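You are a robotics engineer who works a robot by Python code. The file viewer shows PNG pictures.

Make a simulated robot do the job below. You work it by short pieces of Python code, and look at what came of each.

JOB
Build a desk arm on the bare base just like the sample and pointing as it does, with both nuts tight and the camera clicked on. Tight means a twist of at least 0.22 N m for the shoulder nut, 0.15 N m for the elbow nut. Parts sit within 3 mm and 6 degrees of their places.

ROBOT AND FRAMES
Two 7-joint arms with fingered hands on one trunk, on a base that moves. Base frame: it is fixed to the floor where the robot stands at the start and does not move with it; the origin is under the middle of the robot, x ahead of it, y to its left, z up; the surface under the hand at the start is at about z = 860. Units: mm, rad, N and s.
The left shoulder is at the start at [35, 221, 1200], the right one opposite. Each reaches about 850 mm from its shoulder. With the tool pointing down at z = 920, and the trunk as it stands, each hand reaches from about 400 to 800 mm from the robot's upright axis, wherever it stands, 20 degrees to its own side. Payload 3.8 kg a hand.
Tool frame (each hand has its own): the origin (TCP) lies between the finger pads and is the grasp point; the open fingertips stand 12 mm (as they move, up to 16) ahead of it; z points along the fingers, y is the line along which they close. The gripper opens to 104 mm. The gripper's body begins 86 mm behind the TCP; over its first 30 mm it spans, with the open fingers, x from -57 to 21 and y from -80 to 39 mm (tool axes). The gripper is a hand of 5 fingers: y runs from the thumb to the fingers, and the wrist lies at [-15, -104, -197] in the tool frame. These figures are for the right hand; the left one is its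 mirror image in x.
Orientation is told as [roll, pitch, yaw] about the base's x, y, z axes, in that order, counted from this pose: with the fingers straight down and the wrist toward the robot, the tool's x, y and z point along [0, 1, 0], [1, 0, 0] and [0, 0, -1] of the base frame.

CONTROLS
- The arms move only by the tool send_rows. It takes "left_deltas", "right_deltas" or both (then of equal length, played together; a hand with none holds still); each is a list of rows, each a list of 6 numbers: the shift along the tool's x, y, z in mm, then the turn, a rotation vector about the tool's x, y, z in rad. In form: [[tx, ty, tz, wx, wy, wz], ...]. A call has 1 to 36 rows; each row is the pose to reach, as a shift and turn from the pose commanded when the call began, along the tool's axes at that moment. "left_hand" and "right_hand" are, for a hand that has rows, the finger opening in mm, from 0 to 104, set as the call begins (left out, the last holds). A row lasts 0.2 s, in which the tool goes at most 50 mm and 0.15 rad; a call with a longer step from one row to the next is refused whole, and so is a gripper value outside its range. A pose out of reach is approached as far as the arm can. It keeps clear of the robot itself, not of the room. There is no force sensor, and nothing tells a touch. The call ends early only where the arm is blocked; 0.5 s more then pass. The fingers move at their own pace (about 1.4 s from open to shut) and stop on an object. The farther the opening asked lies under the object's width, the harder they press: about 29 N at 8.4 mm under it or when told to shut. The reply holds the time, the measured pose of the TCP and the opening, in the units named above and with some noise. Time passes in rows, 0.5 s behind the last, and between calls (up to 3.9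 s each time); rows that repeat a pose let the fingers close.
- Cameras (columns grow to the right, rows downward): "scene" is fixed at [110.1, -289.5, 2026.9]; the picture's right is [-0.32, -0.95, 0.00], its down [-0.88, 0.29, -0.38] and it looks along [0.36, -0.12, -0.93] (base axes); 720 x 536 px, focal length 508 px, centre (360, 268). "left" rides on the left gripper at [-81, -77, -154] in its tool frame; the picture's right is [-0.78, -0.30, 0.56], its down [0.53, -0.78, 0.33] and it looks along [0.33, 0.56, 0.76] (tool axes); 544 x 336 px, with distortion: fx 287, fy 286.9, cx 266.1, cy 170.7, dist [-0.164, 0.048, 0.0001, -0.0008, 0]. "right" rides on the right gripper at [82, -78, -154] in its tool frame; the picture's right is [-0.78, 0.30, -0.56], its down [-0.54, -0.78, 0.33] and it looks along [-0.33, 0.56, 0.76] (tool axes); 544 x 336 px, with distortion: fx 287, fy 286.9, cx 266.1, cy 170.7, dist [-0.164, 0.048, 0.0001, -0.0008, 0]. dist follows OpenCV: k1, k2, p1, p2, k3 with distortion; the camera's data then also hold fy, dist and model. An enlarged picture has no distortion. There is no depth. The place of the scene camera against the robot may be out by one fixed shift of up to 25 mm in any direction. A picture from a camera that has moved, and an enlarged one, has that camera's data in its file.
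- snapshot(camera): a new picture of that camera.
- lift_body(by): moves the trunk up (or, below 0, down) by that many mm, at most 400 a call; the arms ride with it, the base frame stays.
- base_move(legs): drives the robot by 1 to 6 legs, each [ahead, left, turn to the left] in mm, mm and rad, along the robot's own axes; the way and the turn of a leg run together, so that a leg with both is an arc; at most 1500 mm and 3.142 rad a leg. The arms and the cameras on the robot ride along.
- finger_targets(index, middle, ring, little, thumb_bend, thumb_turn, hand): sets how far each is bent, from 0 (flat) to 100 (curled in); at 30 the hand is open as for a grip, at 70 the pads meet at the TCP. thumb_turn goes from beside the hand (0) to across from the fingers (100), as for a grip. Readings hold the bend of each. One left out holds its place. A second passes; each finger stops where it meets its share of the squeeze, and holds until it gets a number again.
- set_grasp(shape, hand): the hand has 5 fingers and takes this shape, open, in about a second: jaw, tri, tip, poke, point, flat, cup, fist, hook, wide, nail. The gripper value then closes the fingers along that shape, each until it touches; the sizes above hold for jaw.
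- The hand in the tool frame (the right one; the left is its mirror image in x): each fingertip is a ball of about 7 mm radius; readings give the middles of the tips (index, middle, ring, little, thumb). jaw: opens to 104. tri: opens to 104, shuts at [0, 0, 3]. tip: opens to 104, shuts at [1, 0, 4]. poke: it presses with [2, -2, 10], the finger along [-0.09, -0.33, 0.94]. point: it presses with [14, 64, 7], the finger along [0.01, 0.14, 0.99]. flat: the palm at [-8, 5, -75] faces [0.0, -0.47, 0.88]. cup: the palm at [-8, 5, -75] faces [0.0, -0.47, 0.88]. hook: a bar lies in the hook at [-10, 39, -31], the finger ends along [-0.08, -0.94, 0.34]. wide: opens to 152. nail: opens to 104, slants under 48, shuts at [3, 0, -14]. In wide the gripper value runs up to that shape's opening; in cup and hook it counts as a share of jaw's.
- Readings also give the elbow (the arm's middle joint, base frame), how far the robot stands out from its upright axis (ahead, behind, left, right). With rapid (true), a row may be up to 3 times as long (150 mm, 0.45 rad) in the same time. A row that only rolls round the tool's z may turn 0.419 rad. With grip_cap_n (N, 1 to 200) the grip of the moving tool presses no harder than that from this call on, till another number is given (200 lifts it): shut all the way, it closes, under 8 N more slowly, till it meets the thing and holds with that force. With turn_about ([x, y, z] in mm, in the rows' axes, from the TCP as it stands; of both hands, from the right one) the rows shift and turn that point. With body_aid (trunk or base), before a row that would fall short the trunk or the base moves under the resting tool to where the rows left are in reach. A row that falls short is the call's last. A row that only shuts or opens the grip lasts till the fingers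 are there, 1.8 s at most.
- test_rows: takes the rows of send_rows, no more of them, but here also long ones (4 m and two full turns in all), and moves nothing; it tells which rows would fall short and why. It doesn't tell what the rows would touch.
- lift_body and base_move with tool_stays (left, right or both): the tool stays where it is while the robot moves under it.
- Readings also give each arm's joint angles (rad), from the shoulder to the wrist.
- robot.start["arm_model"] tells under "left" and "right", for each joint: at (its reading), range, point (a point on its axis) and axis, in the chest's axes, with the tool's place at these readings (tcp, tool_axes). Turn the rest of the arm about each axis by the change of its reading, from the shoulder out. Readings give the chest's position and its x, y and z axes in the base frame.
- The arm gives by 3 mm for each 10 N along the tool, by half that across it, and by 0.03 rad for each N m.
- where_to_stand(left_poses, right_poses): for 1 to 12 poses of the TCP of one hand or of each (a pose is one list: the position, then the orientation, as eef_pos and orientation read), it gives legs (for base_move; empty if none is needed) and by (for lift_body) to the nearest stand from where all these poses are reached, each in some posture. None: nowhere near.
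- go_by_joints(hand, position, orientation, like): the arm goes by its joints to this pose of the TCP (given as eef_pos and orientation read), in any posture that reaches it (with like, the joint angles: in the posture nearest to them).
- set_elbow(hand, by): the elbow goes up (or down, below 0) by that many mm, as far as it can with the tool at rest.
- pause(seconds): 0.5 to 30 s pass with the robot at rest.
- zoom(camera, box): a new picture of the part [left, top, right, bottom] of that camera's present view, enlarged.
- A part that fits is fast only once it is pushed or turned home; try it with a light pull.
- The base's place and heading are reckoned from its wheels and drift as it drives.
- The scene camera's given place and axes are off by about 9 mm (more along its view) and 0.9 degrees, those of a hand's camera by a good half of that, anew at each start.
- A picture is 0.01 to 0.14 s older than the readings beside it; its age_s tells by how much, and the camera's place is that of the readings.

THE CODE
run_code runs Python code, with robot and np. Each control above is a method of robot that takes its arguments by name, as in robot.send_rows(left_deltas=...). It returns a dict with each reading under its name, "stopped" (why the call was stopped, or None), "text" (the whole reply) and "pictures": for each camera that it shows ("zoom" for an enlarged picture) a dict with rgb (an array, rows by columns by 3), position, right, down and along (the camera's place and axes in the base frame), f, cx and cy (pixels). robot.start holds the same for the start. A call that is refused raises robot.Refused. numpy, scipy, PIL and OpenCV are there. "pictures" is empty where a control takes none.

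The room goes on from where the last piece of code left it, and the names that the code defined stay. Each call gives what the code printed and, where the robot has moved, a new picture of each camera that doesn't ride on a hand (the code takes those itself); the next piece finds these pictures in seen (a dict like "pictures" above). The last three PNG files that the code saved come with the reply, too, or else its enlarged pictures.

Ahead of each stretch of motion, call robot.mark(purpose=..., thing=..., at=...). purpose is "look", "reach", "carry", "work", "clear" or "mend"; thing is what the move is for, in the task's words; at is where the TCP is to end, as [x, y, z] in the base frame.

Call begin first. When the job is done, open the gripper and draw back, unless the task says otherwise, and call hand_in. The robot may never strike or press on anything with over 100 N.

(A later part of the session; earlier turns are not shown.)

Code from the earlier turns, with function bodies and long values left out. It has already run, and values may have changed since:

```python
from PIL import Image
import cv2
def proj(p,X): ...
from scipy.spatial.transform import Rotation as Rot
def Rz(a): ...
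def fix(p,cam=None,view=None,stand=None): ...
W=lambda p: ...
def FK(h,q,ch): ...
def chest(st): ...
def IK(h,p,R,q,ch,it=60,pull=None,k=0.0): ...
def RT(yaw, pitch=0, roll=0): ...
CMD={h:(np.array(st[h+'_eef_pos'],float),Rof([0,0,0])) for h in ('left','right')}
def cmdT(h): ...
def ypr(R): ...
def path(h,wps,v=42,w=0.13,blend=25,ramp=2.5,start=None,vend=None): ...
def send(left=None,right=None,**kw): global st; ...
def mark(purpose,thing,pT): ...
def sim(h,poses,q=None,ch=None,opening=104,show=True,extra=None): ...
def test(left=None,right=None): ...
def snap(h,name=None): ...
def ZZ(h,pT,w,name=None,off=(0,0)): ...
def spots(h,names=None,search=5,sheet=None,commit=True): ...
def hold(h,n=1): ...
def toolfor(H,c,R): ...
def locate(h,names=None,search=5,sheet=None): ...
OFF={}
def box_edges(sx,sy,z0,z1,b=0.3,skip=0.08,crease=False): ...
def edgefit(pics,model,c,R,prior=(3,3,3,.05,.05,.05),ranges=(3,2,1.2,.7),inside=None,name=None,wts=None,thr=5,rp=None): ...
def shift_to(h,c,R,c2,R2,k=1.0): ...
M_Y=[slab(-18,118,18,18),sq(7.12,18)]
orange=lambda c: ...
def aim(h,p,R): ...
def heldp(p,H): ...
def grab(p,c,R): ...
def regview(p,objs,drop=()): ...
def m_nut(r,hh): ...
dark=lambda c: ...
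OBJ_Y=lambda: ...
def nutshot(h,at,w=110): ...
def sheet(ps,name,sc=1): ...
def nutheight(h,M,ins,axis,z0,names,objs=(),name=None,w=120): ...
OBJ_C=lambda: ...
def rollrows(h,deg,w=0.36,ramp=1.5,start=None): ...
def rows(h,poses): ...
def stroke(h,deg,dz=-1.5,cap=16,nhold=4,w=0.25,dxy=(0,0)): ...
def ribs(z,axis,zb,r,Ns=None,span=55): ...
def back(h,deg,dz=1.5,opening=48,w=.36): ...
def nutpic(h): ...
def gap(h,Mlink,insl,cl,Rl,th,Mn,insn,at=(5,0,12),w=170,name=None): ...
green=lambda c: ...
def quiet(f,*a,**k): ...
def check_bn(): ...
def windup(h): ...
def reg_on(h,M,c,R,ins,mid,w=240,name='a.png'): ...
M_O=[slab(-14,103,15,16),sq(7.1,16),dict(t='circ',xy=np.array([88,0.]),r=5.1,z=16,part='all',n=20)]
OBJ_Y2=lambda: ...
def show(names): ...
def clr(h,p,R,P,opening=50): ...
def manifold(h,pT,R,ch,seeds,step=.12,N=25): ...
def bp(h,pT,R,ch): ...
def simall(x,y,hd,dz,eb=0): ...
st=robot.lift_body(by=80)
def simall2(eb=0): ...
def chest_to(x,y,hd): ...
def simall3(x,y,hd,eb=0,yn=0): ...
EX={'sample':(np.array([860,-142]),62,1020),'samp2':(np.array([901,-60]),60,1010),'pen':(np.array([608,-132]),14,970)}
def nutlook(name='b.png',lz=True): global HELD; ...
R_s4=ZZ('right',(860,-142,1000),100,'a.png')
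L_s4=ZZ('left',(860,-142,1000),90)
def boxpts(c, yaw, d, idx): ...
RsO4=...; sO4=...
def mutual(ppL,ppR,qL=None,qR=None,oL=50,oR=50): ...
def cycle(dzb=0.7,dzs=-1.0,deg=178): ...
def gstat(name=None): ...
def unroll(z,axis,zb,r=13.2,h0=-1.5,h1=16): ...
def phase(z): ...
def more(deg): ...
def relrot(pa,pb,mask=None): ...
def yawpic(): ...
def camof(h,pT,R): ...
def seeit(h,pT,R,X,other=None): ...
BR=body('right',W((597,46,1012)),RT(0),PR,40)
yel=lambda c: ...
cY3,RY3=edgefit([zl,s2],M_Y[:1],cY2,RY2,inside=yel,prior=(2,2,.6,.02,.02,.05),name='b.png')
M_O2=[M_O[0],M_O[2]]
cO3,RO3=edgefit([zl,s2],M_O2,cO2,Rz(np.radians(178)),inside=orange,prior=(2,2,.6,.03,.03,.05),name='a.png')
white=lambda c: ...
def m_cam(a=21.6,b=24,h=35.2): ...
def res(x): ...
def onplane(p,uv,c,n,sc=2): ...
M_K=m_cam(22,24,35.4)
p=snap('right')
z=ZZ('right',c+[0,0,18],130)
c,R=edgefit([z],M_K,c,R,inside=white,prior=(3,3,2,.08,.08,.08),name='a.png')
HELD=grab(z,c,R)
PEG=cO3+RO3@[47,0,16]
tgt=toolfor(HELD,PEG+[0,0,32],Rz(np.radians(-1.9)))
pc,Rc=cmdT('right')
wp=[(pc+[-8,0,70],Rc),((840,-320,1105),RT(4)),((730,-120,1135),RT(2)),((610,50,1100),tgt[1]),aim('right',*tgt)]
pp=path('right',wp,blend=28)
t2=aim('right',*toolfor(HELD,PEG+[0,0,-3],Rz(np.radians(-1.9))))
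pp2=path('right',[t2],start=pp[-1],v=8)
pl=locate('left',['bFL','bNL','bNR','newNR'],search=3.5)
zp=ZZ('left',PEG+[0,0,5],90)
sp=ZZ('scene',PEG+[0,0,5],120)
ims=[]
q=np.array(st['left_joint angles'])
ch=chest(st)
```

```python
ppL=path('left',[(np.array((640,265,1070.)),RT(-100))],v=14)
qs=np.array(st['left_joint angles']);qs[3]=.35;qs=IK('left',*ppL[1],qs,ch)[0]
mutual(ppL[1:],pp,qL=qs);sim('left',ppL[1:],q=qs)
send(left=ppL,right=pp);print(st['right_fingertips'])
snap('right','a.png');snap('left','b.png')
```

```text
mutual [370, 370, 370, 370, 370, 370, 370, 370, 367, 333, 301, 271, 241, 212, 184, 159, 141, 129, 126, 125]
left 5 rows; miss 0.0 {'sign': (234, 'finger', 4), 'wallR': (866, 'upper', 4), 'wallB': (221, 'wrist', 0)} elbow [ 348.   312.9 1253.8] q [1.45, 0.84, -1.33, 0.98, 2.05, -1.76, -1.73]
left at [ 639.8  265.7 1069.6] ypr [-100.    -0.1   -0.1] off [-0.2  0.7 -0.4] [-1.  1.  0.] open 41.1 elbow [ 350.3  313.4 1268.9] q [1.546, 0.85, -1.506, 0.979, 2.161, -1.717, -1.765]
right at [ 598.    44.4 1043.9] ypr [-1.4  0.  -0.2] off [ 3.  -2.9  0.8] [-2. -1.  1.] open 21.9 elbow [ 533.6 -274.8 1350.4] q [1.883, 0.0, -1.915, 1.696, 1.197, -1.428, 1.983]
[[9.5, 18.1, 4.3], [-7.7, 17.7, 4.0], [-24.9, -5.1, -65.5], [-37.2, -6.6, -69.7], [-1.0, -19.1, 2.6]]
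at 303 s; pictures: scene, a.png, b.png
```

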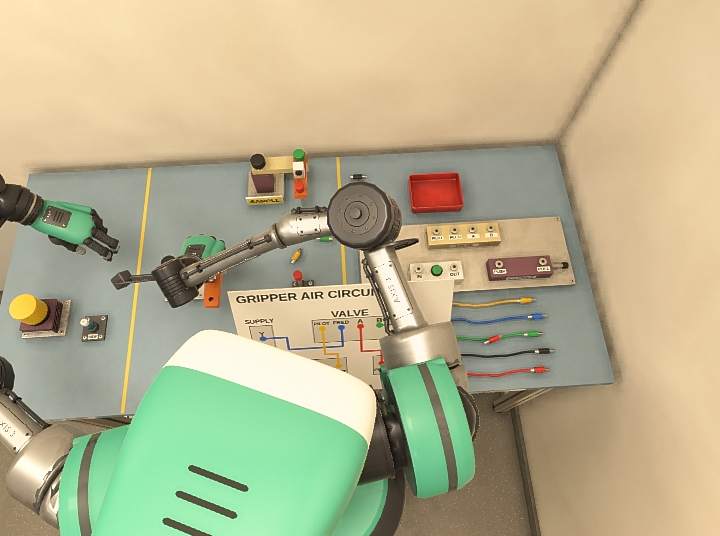

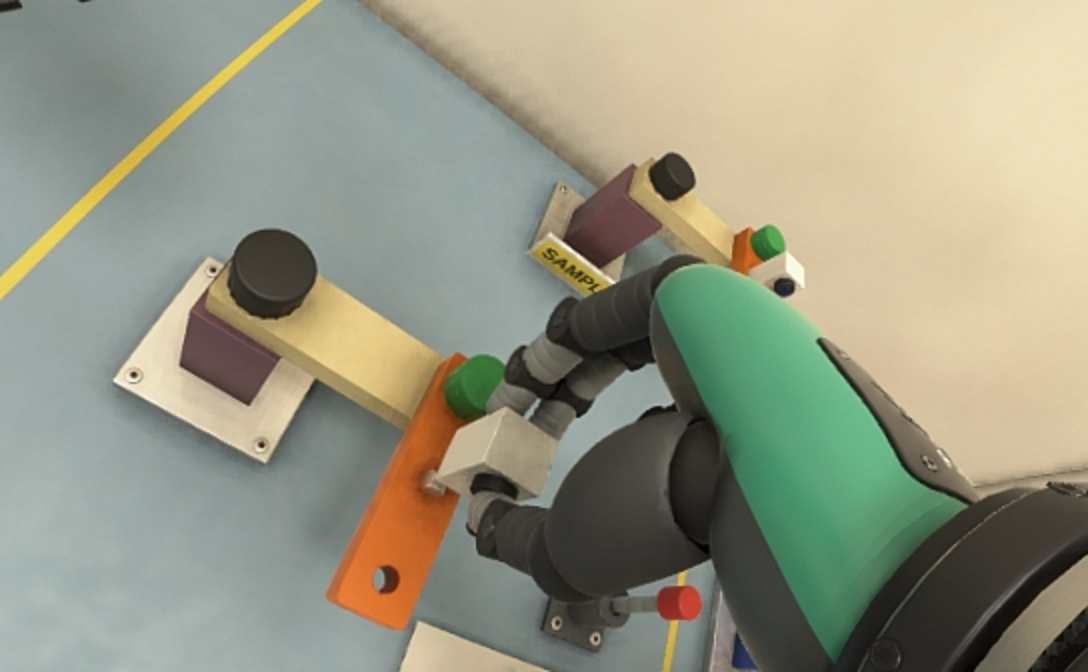

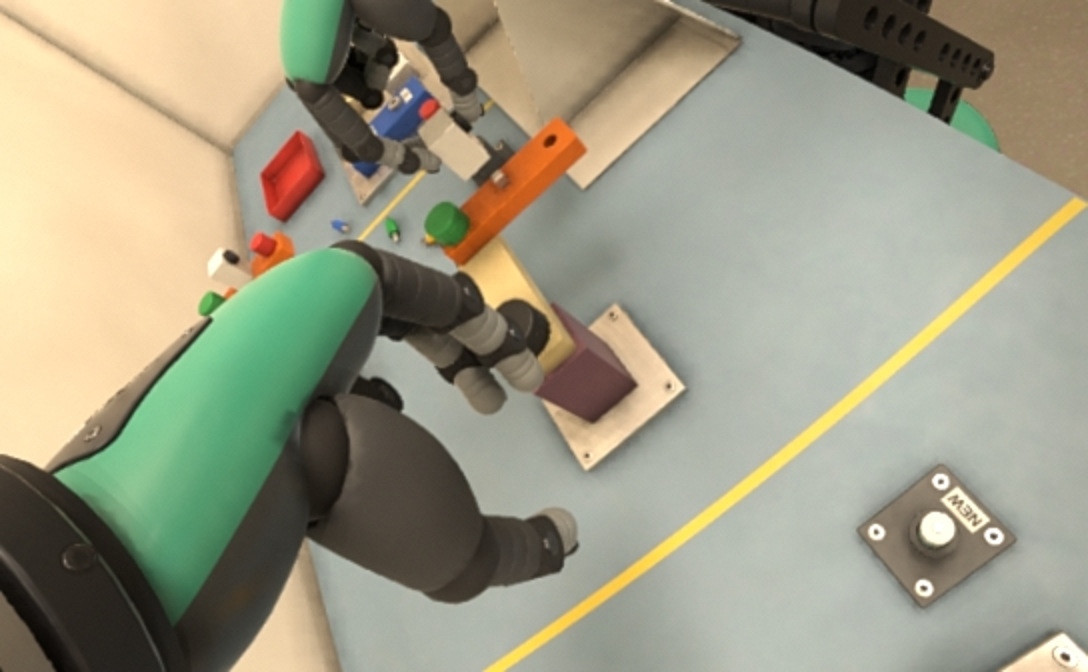

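```python
def regboth():
    pr=snap('right');quiet(spots,'right',['bNL','bNR','bFL'],3.5)
    regview(pr,[(ZZ('right',(595,47,980),230),M_O2,cO3,RO3,orange),(ZZ('right',cY3+RY3@[40,0,10],220),M_Y[:1],cY3,RY3,yel)])
    pl=snap('left');quiet(spots,'left',['bFL','bNL','bNR','newNR'],3.5)
    regview(pl,[(ZZ('left',(595,47,980),130),M_O2,cO3,RO3,orange)]);return pr,pl
def camlook(name='b.png'):
    global HELD
    pr,pl=regboth();c,R=heldp(pr,HELD);nl=ZZ('left',c+[0,0,12],90);nr=ZZ('right',c+[0,0,12],130)
    c,R=edgefit([nl,nr],M_K,c,R,inside=white,prior=(3,3,2,.05,.05,.05),name=name);HELD=grab(pr,c,R)
    print('in hand',HELD[0],'on link',(RO3.T@(c-cO3)-[47,0,16]).round(2).tolist(),st['right_fingertips']);return c,R
c,R=camlook()
# sample
sS=ZZ('scene',(860,-142,990),120);sR=ZZ('right',(870,-142,995),100)
for nm,ps in (('R_s4',[R_s4]),('sS',[sS]),('R_s4+sS',[R_s4,sS]),('R_s4+sS+L',[R_s4,sS,L_s4])):
    a,Ra=quiet(edgefit,ps,M_O[:1],sO4,RsO4,inside=orange,prior=(2,2,.3,.003,.003,.01))
    b,Rb=quiet(edgefit,ps,M_K,a+Ra@[46.5,0,16.2],np.eye(3),inside=white,prior=(2,2,.3,.003,.003,.03),name='a.png' if nm=='R_s4+sS' else None)
    print(nm,a,(Ra.T@(b-a)).round(2).tolist(),np.degrees(Rot.from_matrix(Rb).as_euler('xyz'))[2].round(1))
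```

```text
view fix [-0.55, -1.0, 0.47] [ 1.4  0.2 -0.9] n [121, 64] spots 0.3 tool [ 597.1   44.4 1043.6] [-1.5  0.  -0.1] off [ 2.2 -2.9  0.5]
view fix [-0.4, -0.89, -0.0] [ 0.5 -1.4 -3.4] n [112] spots 0.6 tool [ 638.5  263.3 1070.6] [-100.1   -0.1   -0.2] off [-1.5 -1.7  0.6]
edgefit [78, 58] inl 121 rms 0.16 sd [0.13, 0.17, 0.18, 0.35, 0.32, 0.4]
  at [599.73, 44.82, 1014.25] ypr [-2.51, 0.5, 1.35]
in hand [ 0.5  2.6 29.3] on link [-3.69, 2.93, 29.61] [[9.5, 18.1, 4.3], [-7.7, 17.7, 4.0], [-24.9, -5.1, -65.5], [-37.2, -6.6, -69.7], [-1.0, -19.1, 2.6]]
R_s4 [ 901.2 -141.7  969.1] [46.21, 0.4, 16.21] 1.8
sS [ 901.9 -141.9  969.1] [46.64, -0.14, 16.21] -0.8
R_s4+sS [ 902.  -141.9  968.9] [46.81, 0.11, 16.28] 0.7
R_s4+sS+L [ 902.  -141.9  968.9] [46.87, -0.03, 16.42] -0.5
at 303 s; pictures: b.png, a.png
```

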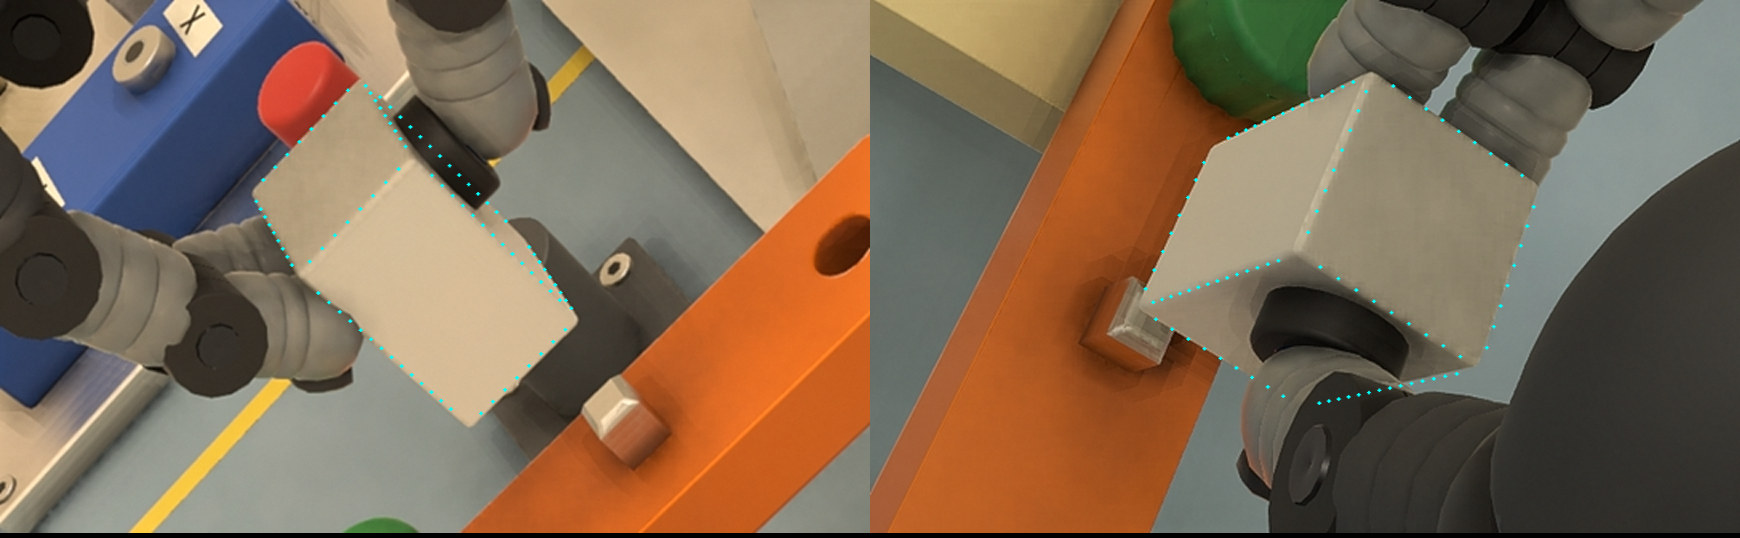

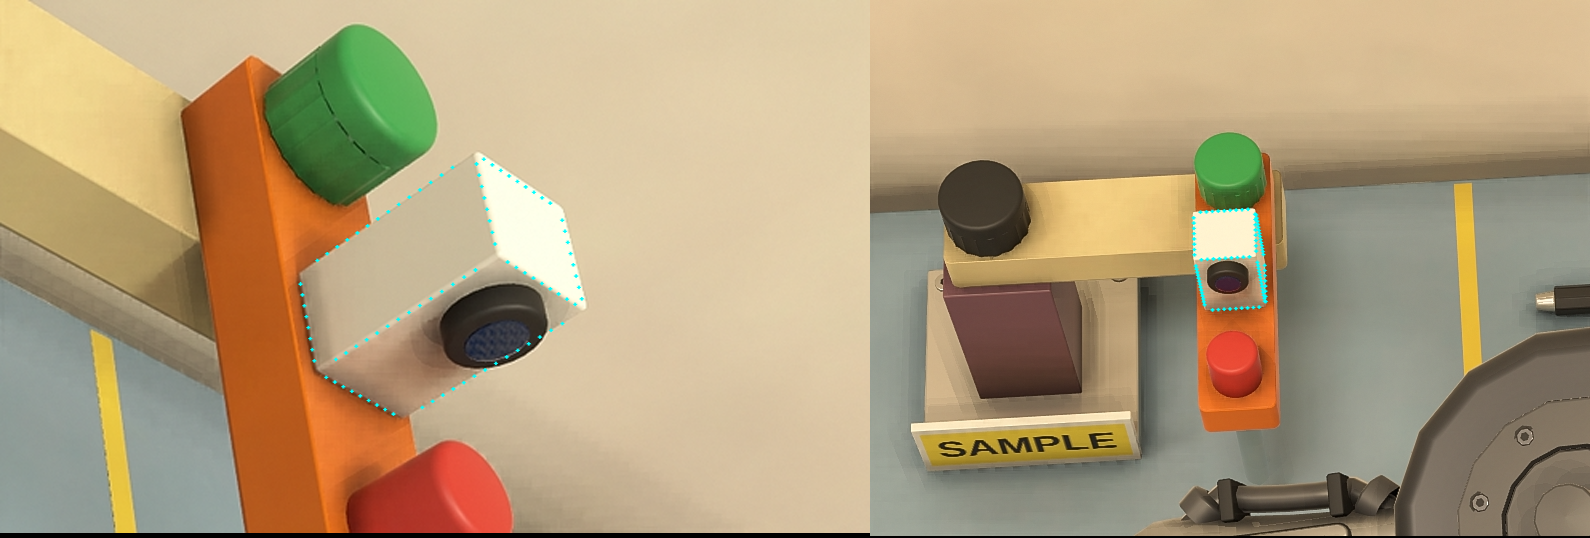

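```python
M_K=m_cam(22,24,36);c,R=camlook()
RKt=RO3@Rz(np.pi)
pt,Rt=shift_to('right',c,R,cO3+RO3@[47,0,16+13.2],Rz(np.radians(-1.9)),k=0.7)
pp=path('right',[(pt,Rt)],v=6,ramp=1.5);q,b,w=sim('right',pp,opening=30);assert b['sign'][0]>15
send(right=pp);c,R=camlook()
```

```text
view fix [-0.58, -0.96, 0.5] [ 1.2  0.  -0.8] n [122, 64] spots 0.4 tool [ 597.1   44.5 1043.6] [-1.5  0.  -0.1] off [ 2.2 -2.9  0.6]
view fix [-0.38, -0.9, -0.02] [ 0.5 -1.3 -3.5] n [112] spots 0.5 tool [ 638.5  263.3 1070.6] [-100.1   -0.1   -0.2] off [-1.5 -1.7  0.6]
edgefit [81, 76] inl 149 rms 0.16 sd [0.13, 0.17, 0.15, 0.31, 0.28, 0.37]
  at [599.9, 44.68, 1013.64] ypr [-2.71, 0.07, 1.17]
in hand [ 0.4  2.8 30. ] on link [-3.86, 3.07, 28.99] [[9.5, 18.1, 4.3], [-7.7, 17.7, 4.0], [-24.9, -5.1, -65.5], [-37.2, -6.6, -69.7], [-1.0, -19.1, 2.6]]
right 5 rows; miss 0.0 {'sign': (28, 'palm', 4), 'wallR': (432, 'upper', 4), 'wallB': (350, 'finger', 0)} elbow [ 533.2 -263.4 1342.8] q [1.86, -0.04, -1.94, 1.68, 1.18, -1.42, 2.0]
right at [ 592.3   50.  1029.4] ypr [-0.7 -0.1 -0.7] off [ 1.1 -0.8  2.2] [ 4. -1.  2.] open 21.8 elbow [ 538.2 -269.8 1328. ] q [1.801, -0.014, -1.89, 1.676, 1.127, -1.468, 1.974]
view fix [0.54, 0.17, 0.52] [-0.9 -0.4 -3.1] n [116, 72] spots 0.5 tool [ 591.7   50.1 1028.5] [-0.9  0.  -0.8] off [ 0.5 -0.7  1.3]
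view fix [-0.18, -0.65, -0.25] [-0.3 -1.  -3.2] n [109] spots 0.5 tool [ 638.5  263.7 1070.5] [-100.1   -0.1   -0.2] off [-1.5 -1.3  0.5]
edgefit [84, 71] inl 137 rms 0.16 sd [0.19, 0.17, 0.17, 0.32, 0.36, 0.44]
  at [594.51, 50.31, 998.37] ypr [-1.8, -0.19, 1.51]
in hand [ 0.7  2.8 30.1] on link [1.74, -2.48, 13.77] [[8.6, 18.4, 3.1], [-8.9, 17.7, 3.8], [-24.9, -5.1, -65.5], [-37.2, -6.6, -69.7], [-1.0, -19.1, 2.6]]
at 304 s; pictures: scene, b.png
```

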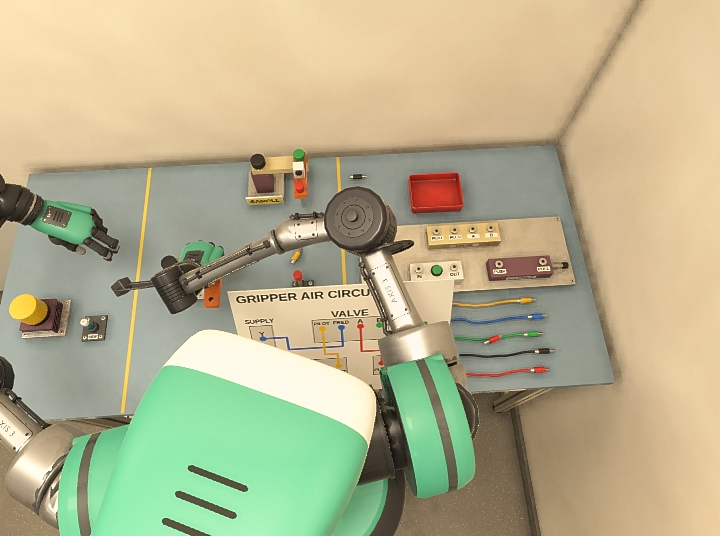

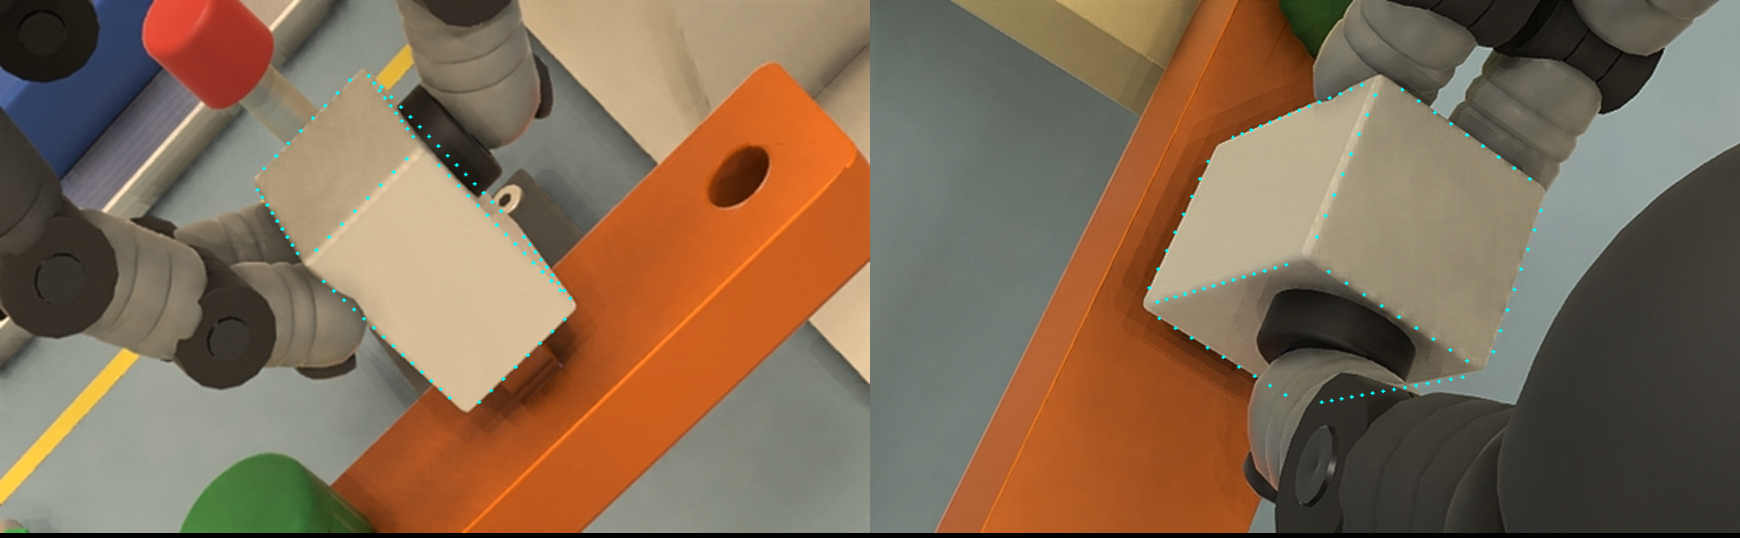

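```python
pt,Rt=shift_to('right',c,R,cO3+RO3@[47+.3,-.4,16+11.5],Rz(np.radians(-1.9)),k=0.4)
pp=path('right',[(pt,Rt)],v=3,ramp=1);send(right=pp);c,R=camlook()
```

```text
right at [ 594.    49.5 1025.8] ypr [-0.9  0.1 -1.3] off [1.4 0.5 0.9] [ 3. -1. -0.] open 21.8 elbow [ 536.3 -271.4 1326.9] q [1.799, -0.021, -1.892, 1.665, 1.131, -1.471, 1.967]
view fix [-0.83, 0.18, 0.09] [-0.4  0.2 -0.8] n [112, 70] spots 0.1 tool [ 591.9   50.  1026.7] [-0.9  0.1 -1.3] off [-0.7  1.1  1.8]
view fix [-0.27, -0.66, -0.27] [-0.4 -0.9 -3.3] n [108] spots 0.6 tool [ 638.4  263.6 1070.3] [-100.1   -0.1   -0.2] off [-1.6 -1.4  0.3]
edgefit [84, 75] inl 149 rms 0.18 sd [0.16, 0.17, 0.16, 0.32, 0.32, 0.41]
  at [594.57, 50.02, 996.69] ypr [-1.93, -0.1, 1.03]
in hand [ 0.7  2.7 30. ] on link [1.68, -2.2, 12.09] [[8.6, 18.4, 3.1], [-8.9, 17.7, 3.8], [-24.9, -5.1, -65.5], [-37.2, -6.6, -69.7], [-1.0, -19.1, 2.6]]
at 305 s; pictures: scene, b.png
```

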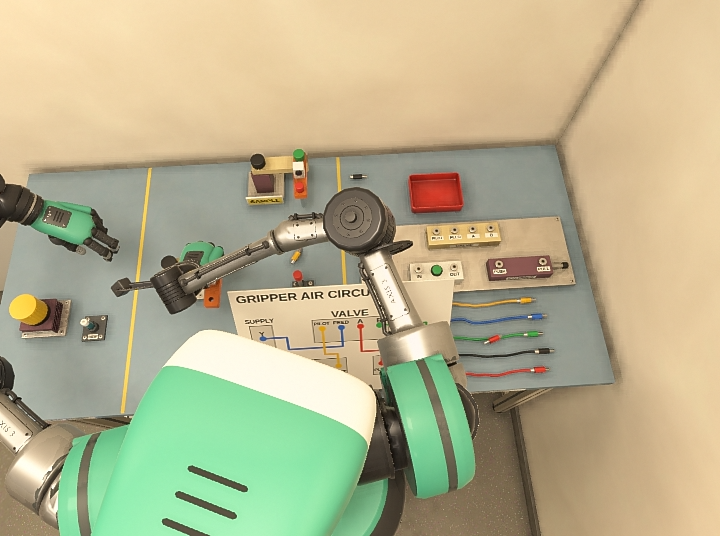

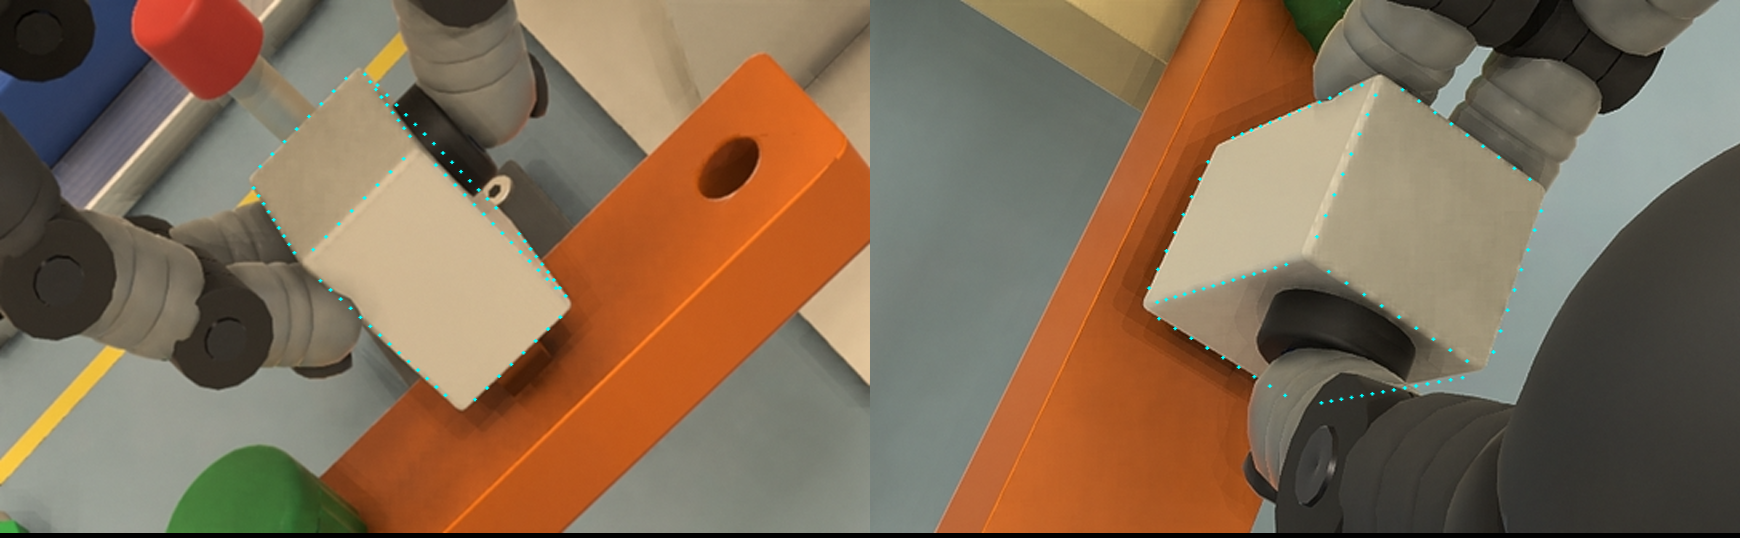

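```python
pt,Rt=shift_to('right',c,R,cO3+RO3@[47,0,16+11.7],Rz(np.radians(-1.9)),k=0.0)
pp=path('right',[(pt,Rt)],v=3,ramp=1);send(right=pp);c,R=camlook()
```

```text
right at [ 594.8   46.3 1025.7] ypr [-0.9  0.1 -1.3] off [ 0.6 -0.4  1.1] [ 3. -1. -0.] open 21.8 elbow [ 539.5 -271.1 1326.7] q [1.796, -0.01, -1.895, 1.67, 1.126, -1.466, 1.965]
view fix [-0.31, 0.64, 0.25] [0.2 2.3 0.7] n [114, 72] spots 0.3 tool [ 594.4   47.4 1025.2] [-1.   0.1 -1.3] off [0.1 0.7 0.6]
view fix [-0.28, -0.74, -0.21] [-0.2 -0.9 -3.4] n [108] spots 0.5 tool [ 638.5  263.5 1070.3] [-100.1   -0.1   -0.2] off [-1.5 -1.5  0.3]
edgefit [81, 59] inl 125 rms 0.15 sd [0.15, 0.17, 0.17, 0.32, 0.33, 0.42]
  at [596.98, 47.36, 995.06] ypr [-1.98, 0.12, 1.01]
in hand [ 0.7  2.7 30.1] on link [-0.81, 0.36, 10.44] [[8.6, 18.4, 3.1], [-8.9, 17.7, 3.8], [-24.9, -5.1, -65.5], [-37.2, -6.6, -69.7], [-1.0, -19.1, 2.6]]
at 306 s; pictures: scene, b.png
```

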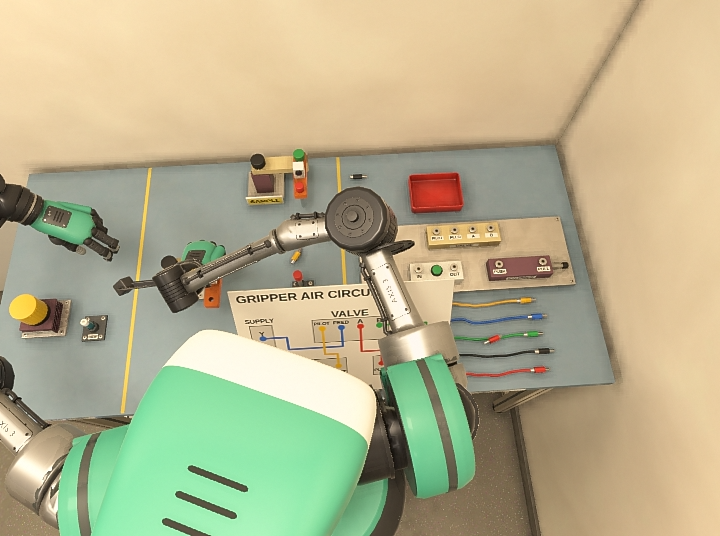

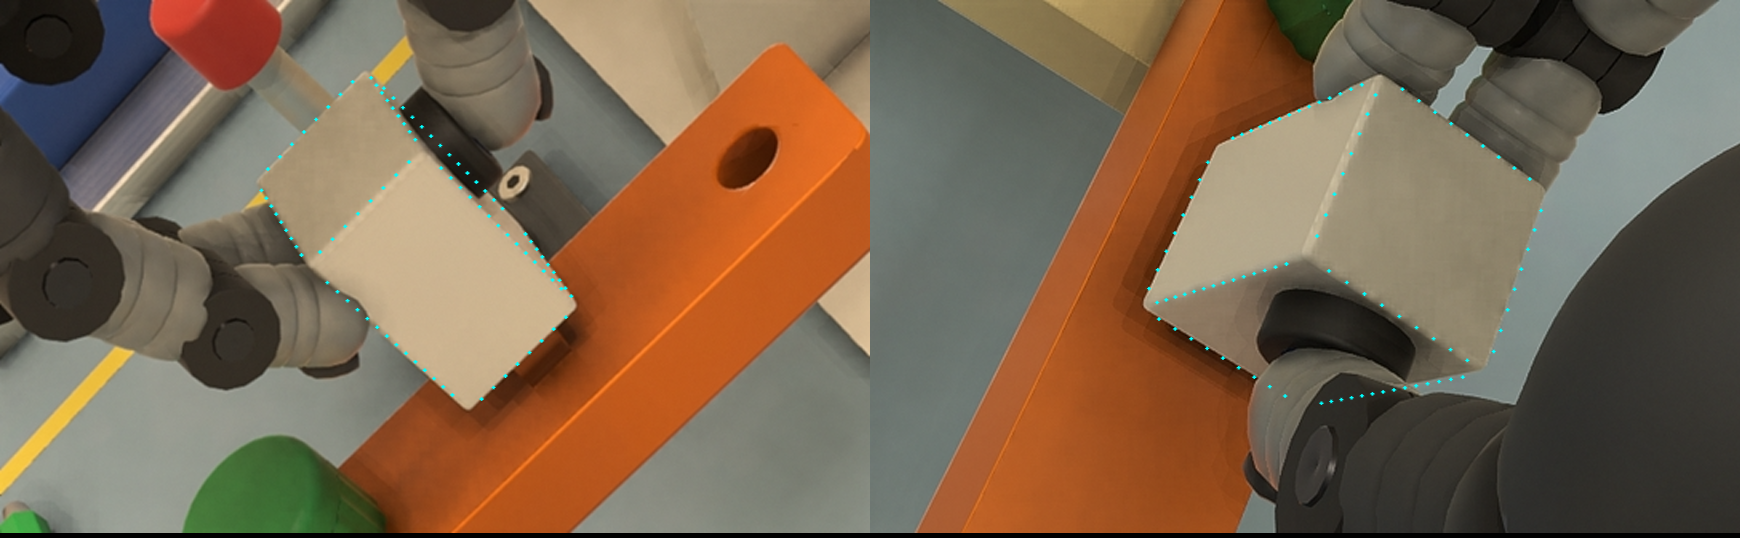

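```python
mark('work','camera',(594,47,1014))
pt,Rt=shift_to('right',c,R,cO3+RO3@[47,0.1,16+4.2],Rz(np.radians(-1.9)),k=0.0)
pp=path('right',[(pt,Rt)],v=3,ramp=1);send(right=pp);c,R=camlook()
```

```text
right at [ 595.1   47.2 1017.9] ypr [-0.9  0.1 -1.3] off [ 1.6  0.3 -0.4] [ 3. -1. -0.] open 21.8 elbow [ 535.9 -272.6 1325.7] q [1.785, -0.016, -1.904, 1.669, 1.115, -1.463, 1.974]
view fix [-0.29, -0.63, 0.74] [-4.  -0.6 -3.8] n [105, 71] spots 0.8 tool [ 593.3   47.7 1018.6] [-1.   0.1 -1.5] off [-0.1  0.7  0.3]
view fix [-0.78, -0.48, -0.4] [-0.9 -2.6 -3.3] n [108] spots 1.0 tool [ 638.2  263.6 1070.2] [-100.1   -0.1   -0.1] off [-1.8 -1.4  0.2]
edgefit [79, 69] inl 136 rms 0.16 sd [0.18, 0.18, 0.17, 0.33, 0.35, 0.44]
  at [595.88, 47.71, 988.64] ypr [-1.99, -0.05, 0.99]
in hand [ 0.8  2.6 29.9] on link [0.31, 0.01, 4.02] [[8.6, 18.4, 3.1], [-8.9, 17.7, 3.8], [-24.9, -5.1, -65.5], [-37.2, -6.6, -69.7], [-1.0, -19.1, 2.6]]
at 307 s; pictures: scene, b.png
```

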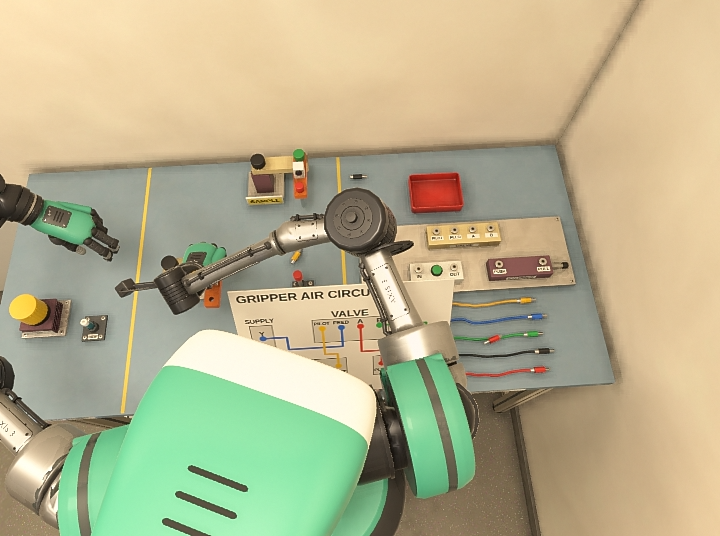

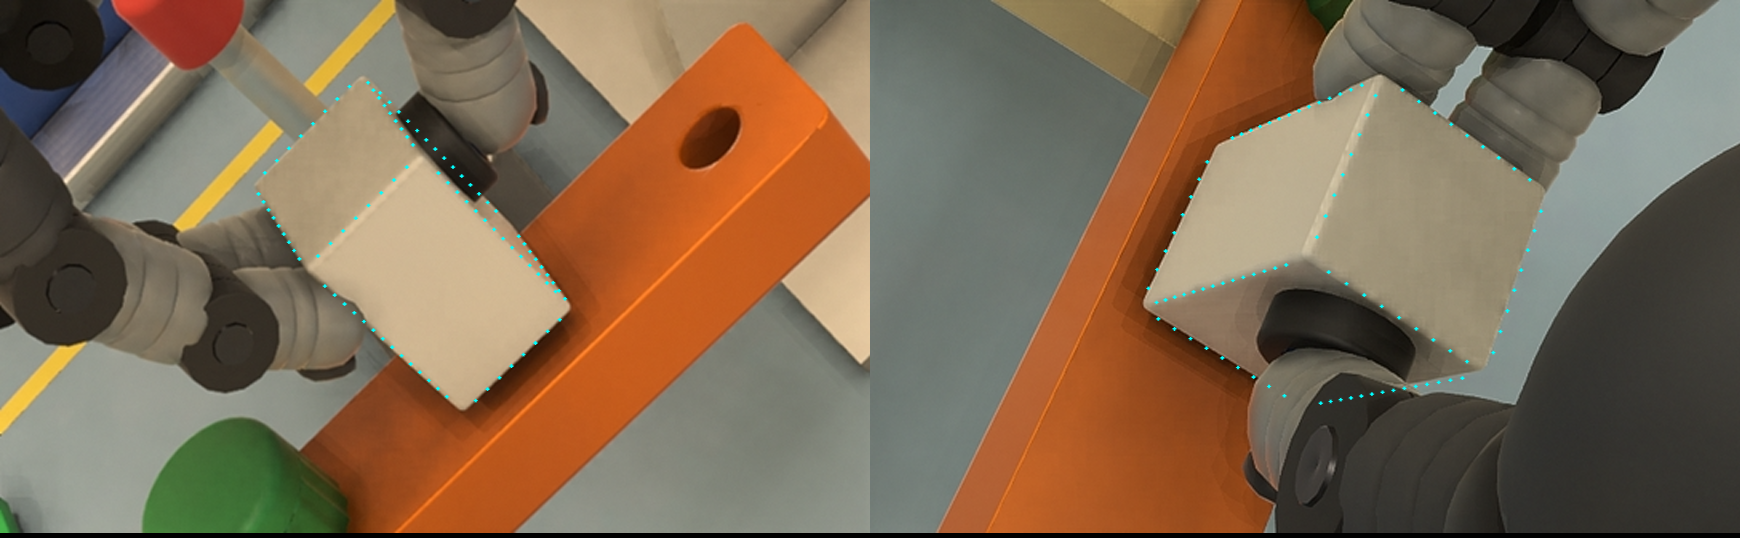

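```python
pc,Rc=cmdT('right');ZHOME=pc[2]-4.0
pp=hold('right',1)+path('right',[(pc+[0,0,-8],Rc)],v=2.5,ramp=1);q,b,w=sim('right',pp,opening=30);assert b['sign'][0]>15
send(right=pp,right_hand=0,grip_cap_n=18);c,R=camlook()
```

```text
right 6 rows; miss 0.0 {'sign': (22, 'palm', 5), 'wallR': (432, 'upper', 5), 'wallB': (351, 'finger', 5)} elbow [ 538.3 -267.  1320.1] q [1.77, -0.02, -1.92, 1.66, 1.1, -1.46, 1.98]
right at [ 593.6   48.9 1013.7] ypr [-0.9 -0.1 -1.2] off [0.2 1.9 3.4] [ 5. -4. -0.] open 21.4 elbow [ 536.4 -264.7 1320.5] q [1.775, -0.021, -1.911, 1.663, 1.103, -1.461, 1.981]
view fix [-0.28, -0.19, -0.72] [-1.   2.  -0.4] n [100, 71] spots 0.5 tool [ 593.3   47.8 1014.2] [-1.  -0.  -1.3] off [-0.1  0.8  3.9]
view fix [-0.21, -0.63, -0.29] [-0.5 -0.3 -3.1] n [107] spots 0.6 tool [ 638.4  263.1 1070.5] [-100.1   -0.1   -0.2] off [-1.6 -1.9  0.5]
edgefit [68, 69] inl 128 rms 0.2 sd [0.23, 0.19, 0.19, 0.35, 0.43, 0.49]
  at [596.29, 47.7, 984.55] ypr [-1.62, -0.41, 0.88]
in hand [ 0.6  2.9 29.7] on link [-0.09, -0.02, -0.07] [[9.1, 18.4, 3.9], [-8.9, 17.7, 3.8], [-24.9, -5.1, -65.5], [-37.2, -6.6, -69.7], [0.1, -18.3, 3.6]]
at 308 s; pictures: scene, b.png
```

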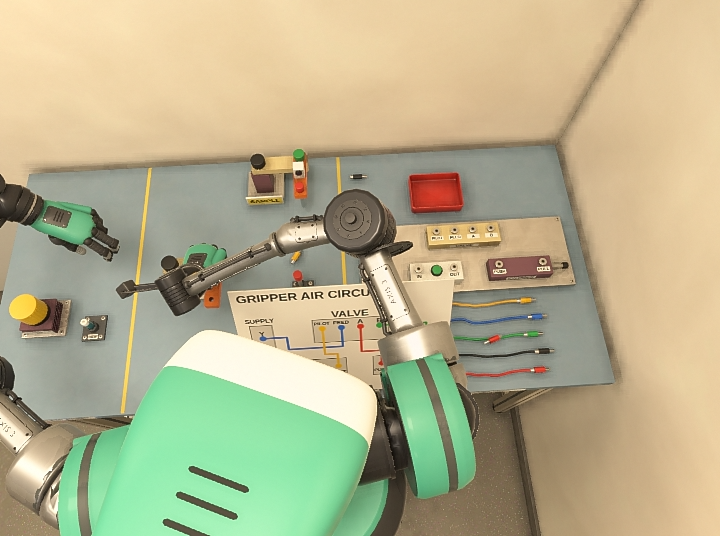

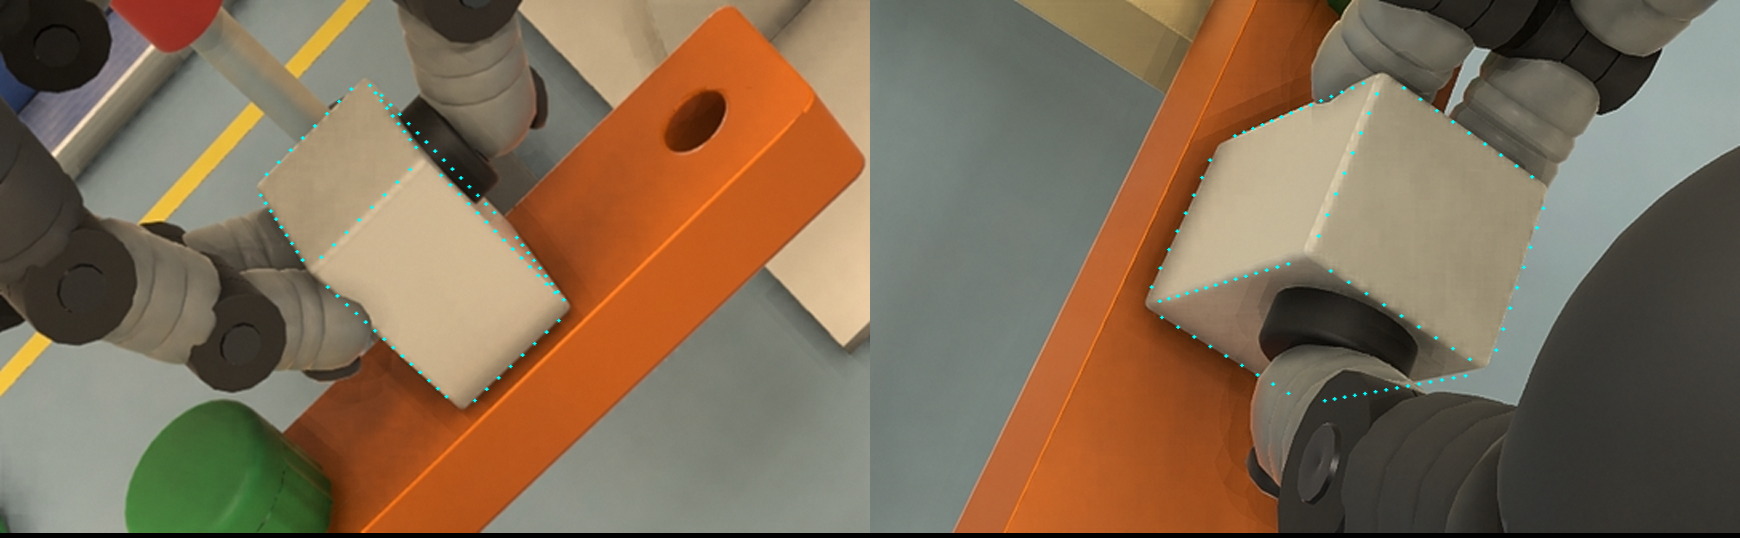

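```python
pc,Rc=cmdT('right')
send(right=path('right',[(np.array([pc[0],pc[1],ZHOME+2.5]),Rc)],v=3,ramp=1));c,R=camlook()
```

```text
right at [ 595.5   46.9 1015.4] ypr [-0.7  0.2 -1.3] off [ 2.  -0.  -1.4] [4. 1. 4.] open 21.2 elbow [ 538.6 -270.6 1321.2] q [1.778, -0.014, -1.906, 1.67, 1.107, -1.463, 1.976]
view fix [-1.88, 0.5, 0.24] [ 0.2 -3.5 -7.7] n [102, 72] spots 2.6 tool [ 593.3   47.4 1015. ] [-1.2 -0.1 -1.2] off [-0.1  0.4 -1.8]
view fix [-0.66, -0.26, -0.85] [-0.  -6.2 -1.5] n [110] spots 3.0 tool [ 637.6  263.9 1069.5] [-100.1   -0.     0.1] off [-2.4 -1.1 -0.5]
edgefit [67, 68] inl 127 rms 0.21 sd [0.21, 0.18, 0.26, 0.45, 0.4, 0.46]
  at [596.01, 47.81, 985.03] ypr [-1.55, -0.3, -0.03]
in hand [ 1.1  2.7 29.9] on link [0.19, -0.12, 0.42] [[9.1, 18.4, 3.9], [-7.8, 17.9, 3.5], [-24.9, -5.1, -65.5], [-37.2, -6.6, -69.7], [1.1, -17.8, 2.4]]
at 310 s; pictures: scene, b.png
```

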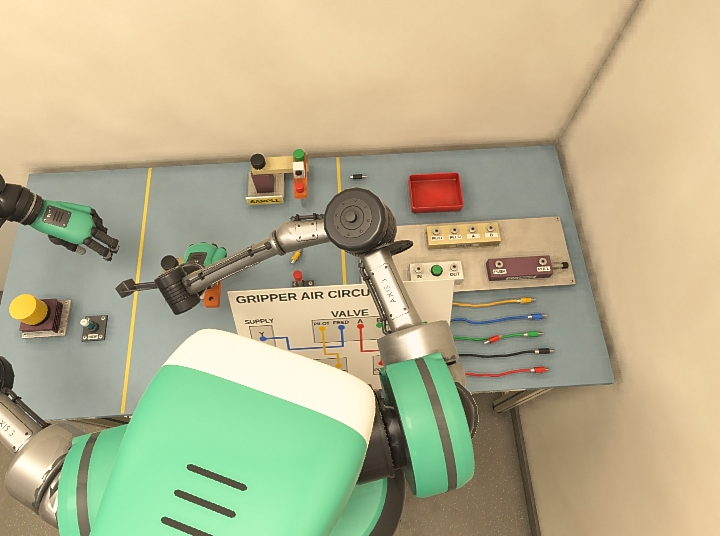

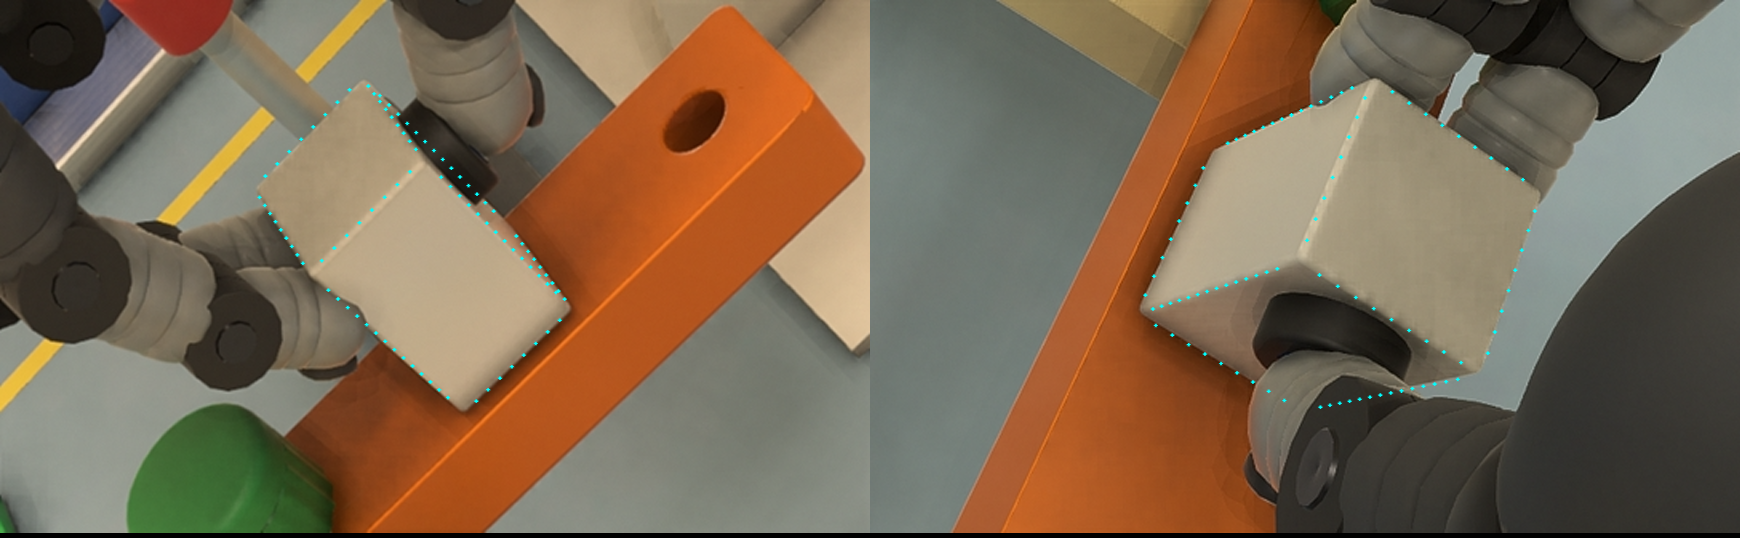

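```python
pc,Rc=cmdT('right')
send(right=[(CMD['right'][0]+[0,0,2],CMD['right'][1])]);c,R=camlook()
```

```text
right at [ 594.1   45.3 1020.1] ypr [-0.8 -0.1 -1.3] off [ 0.6 -1.7  1.3] [ 4. -3.  2.] open 21.2 elbow [ 538.7 -272.6 1325.1] q [1.784, -0.01, -1.899, 1.674, 1.112, -1.468, 1.972]
view fix [-0.32, -0.02, 0.59] [-3.3  2.8 -1.6] n [106, 70] spots 0.5 tool [ 593.3   46.7 1020.9] [-1.   0.1 -1.4] off [-0.2 -0.3  2. ]
view fix [0.61, 0.0, -0.29] [ 0.  -0.3 -2.7] n [109] spots 0.6 tool [ 638.2  263.  1070.7] [-100.1   -0.1   -0.2] off [-1.8 -2.   0.7]
edgefit [81, 68] inl 135 rms 0.17 sd [0.15, 0.18, 0.19, 0.37, 0.31, 0.4]
  at [595.64, 47.54, 991.08] ypr [-1.83, 0.48, 2.04]
in hand [ 1.6  2.4 29.8] on link [0.54, 0.2, 6.46] [[9.1, 18.4, 3.9], [-7.8, 17.9, 3.5], [-24.9, -5.1, -65.5], [-37.2, -6.6, -69.7], [0.3, -17.8, 2.1]]
at 310 s; pictures: scene, b.png
```

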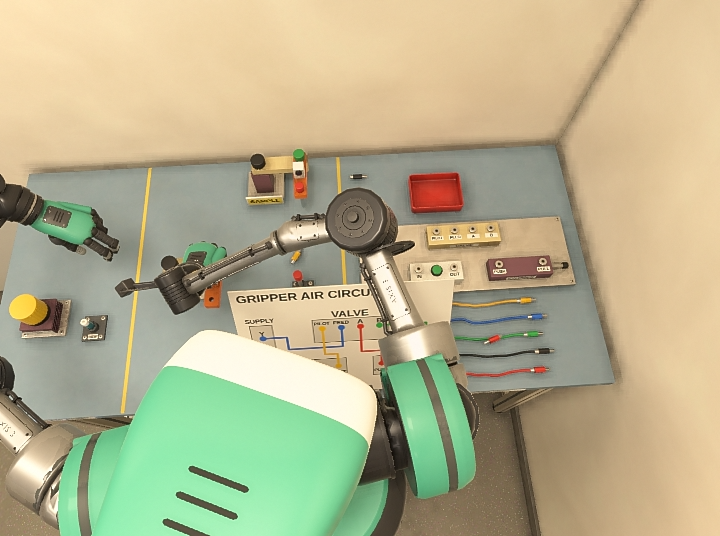

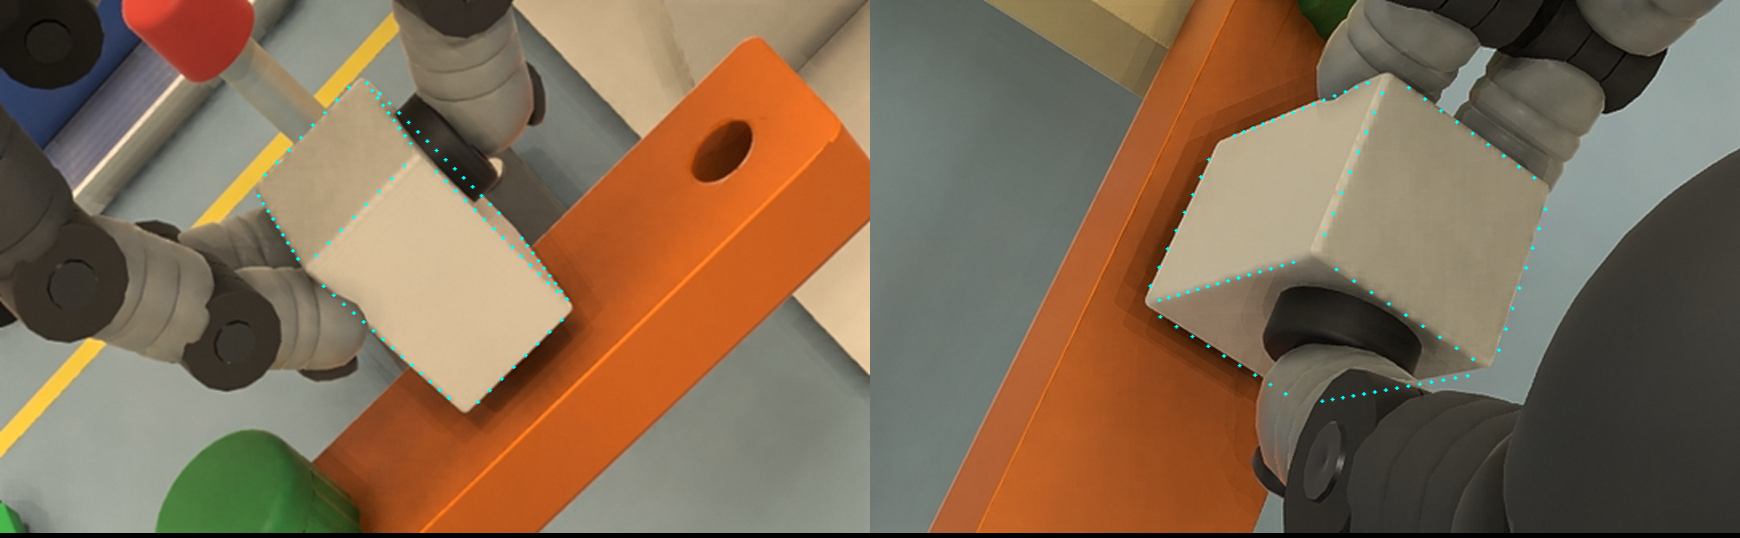

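```python
mark('mend','camera',(594,47,1014))
send(right=path('right',[(cmdT('right')[0]+[0.3,0.1,4.6],cmdT('right')[1])],v=4,ramp=1));c,R=camlook()
```

```text
right at [ 593.8   46.9 1023.1] ypr [-0.8  0.1 -1.3] off [ 0.1 -0.2 -0.3] [3. 0. 2.] open 21.2 elbow [ 541.4 -270.2 1327.7] q [1.789, -0.007, -1.892, 1.676, 1.117, -1.471, 1.967]
view fix [-0.29, 1.27, 0.15] [-7.3  0.6 -6.2] n [113, 74] spots 1.8 tool [ 593.5   47.2 1024.4] [-1.1 -0.  -1.6] off [-0.3  0.2  1. ]
view fix [-0.3, 0.13, -0.42] [-0.3 -3.7 -2.9] n [109] spots 1.2 tool [ 637.6  263.2 1070.4] [-100.1   -0.     0. ] off [-2.4 -1.8  0.4]
edgefit [74, 77] inl 141 rms 0.18 sd [0.15, 0.18, 0.17, 0.33, 0.3, 0.41]
  at [595.76, 47.33, 994.44] ypr [-2.08, 0.61, 0.84]
in hand [ 1.   2.3 29.9] on link [0.4, 0.43, 9.82] [[9.1, 18.4, 3.9], [-7.8, 17.9, 3.5], [-24.9, -5.1, -65.5], [-37.2, -6.6, -69.7], [0.3, -17.8, 2.1]]
at 311 s; pictures: scene, b.png
```

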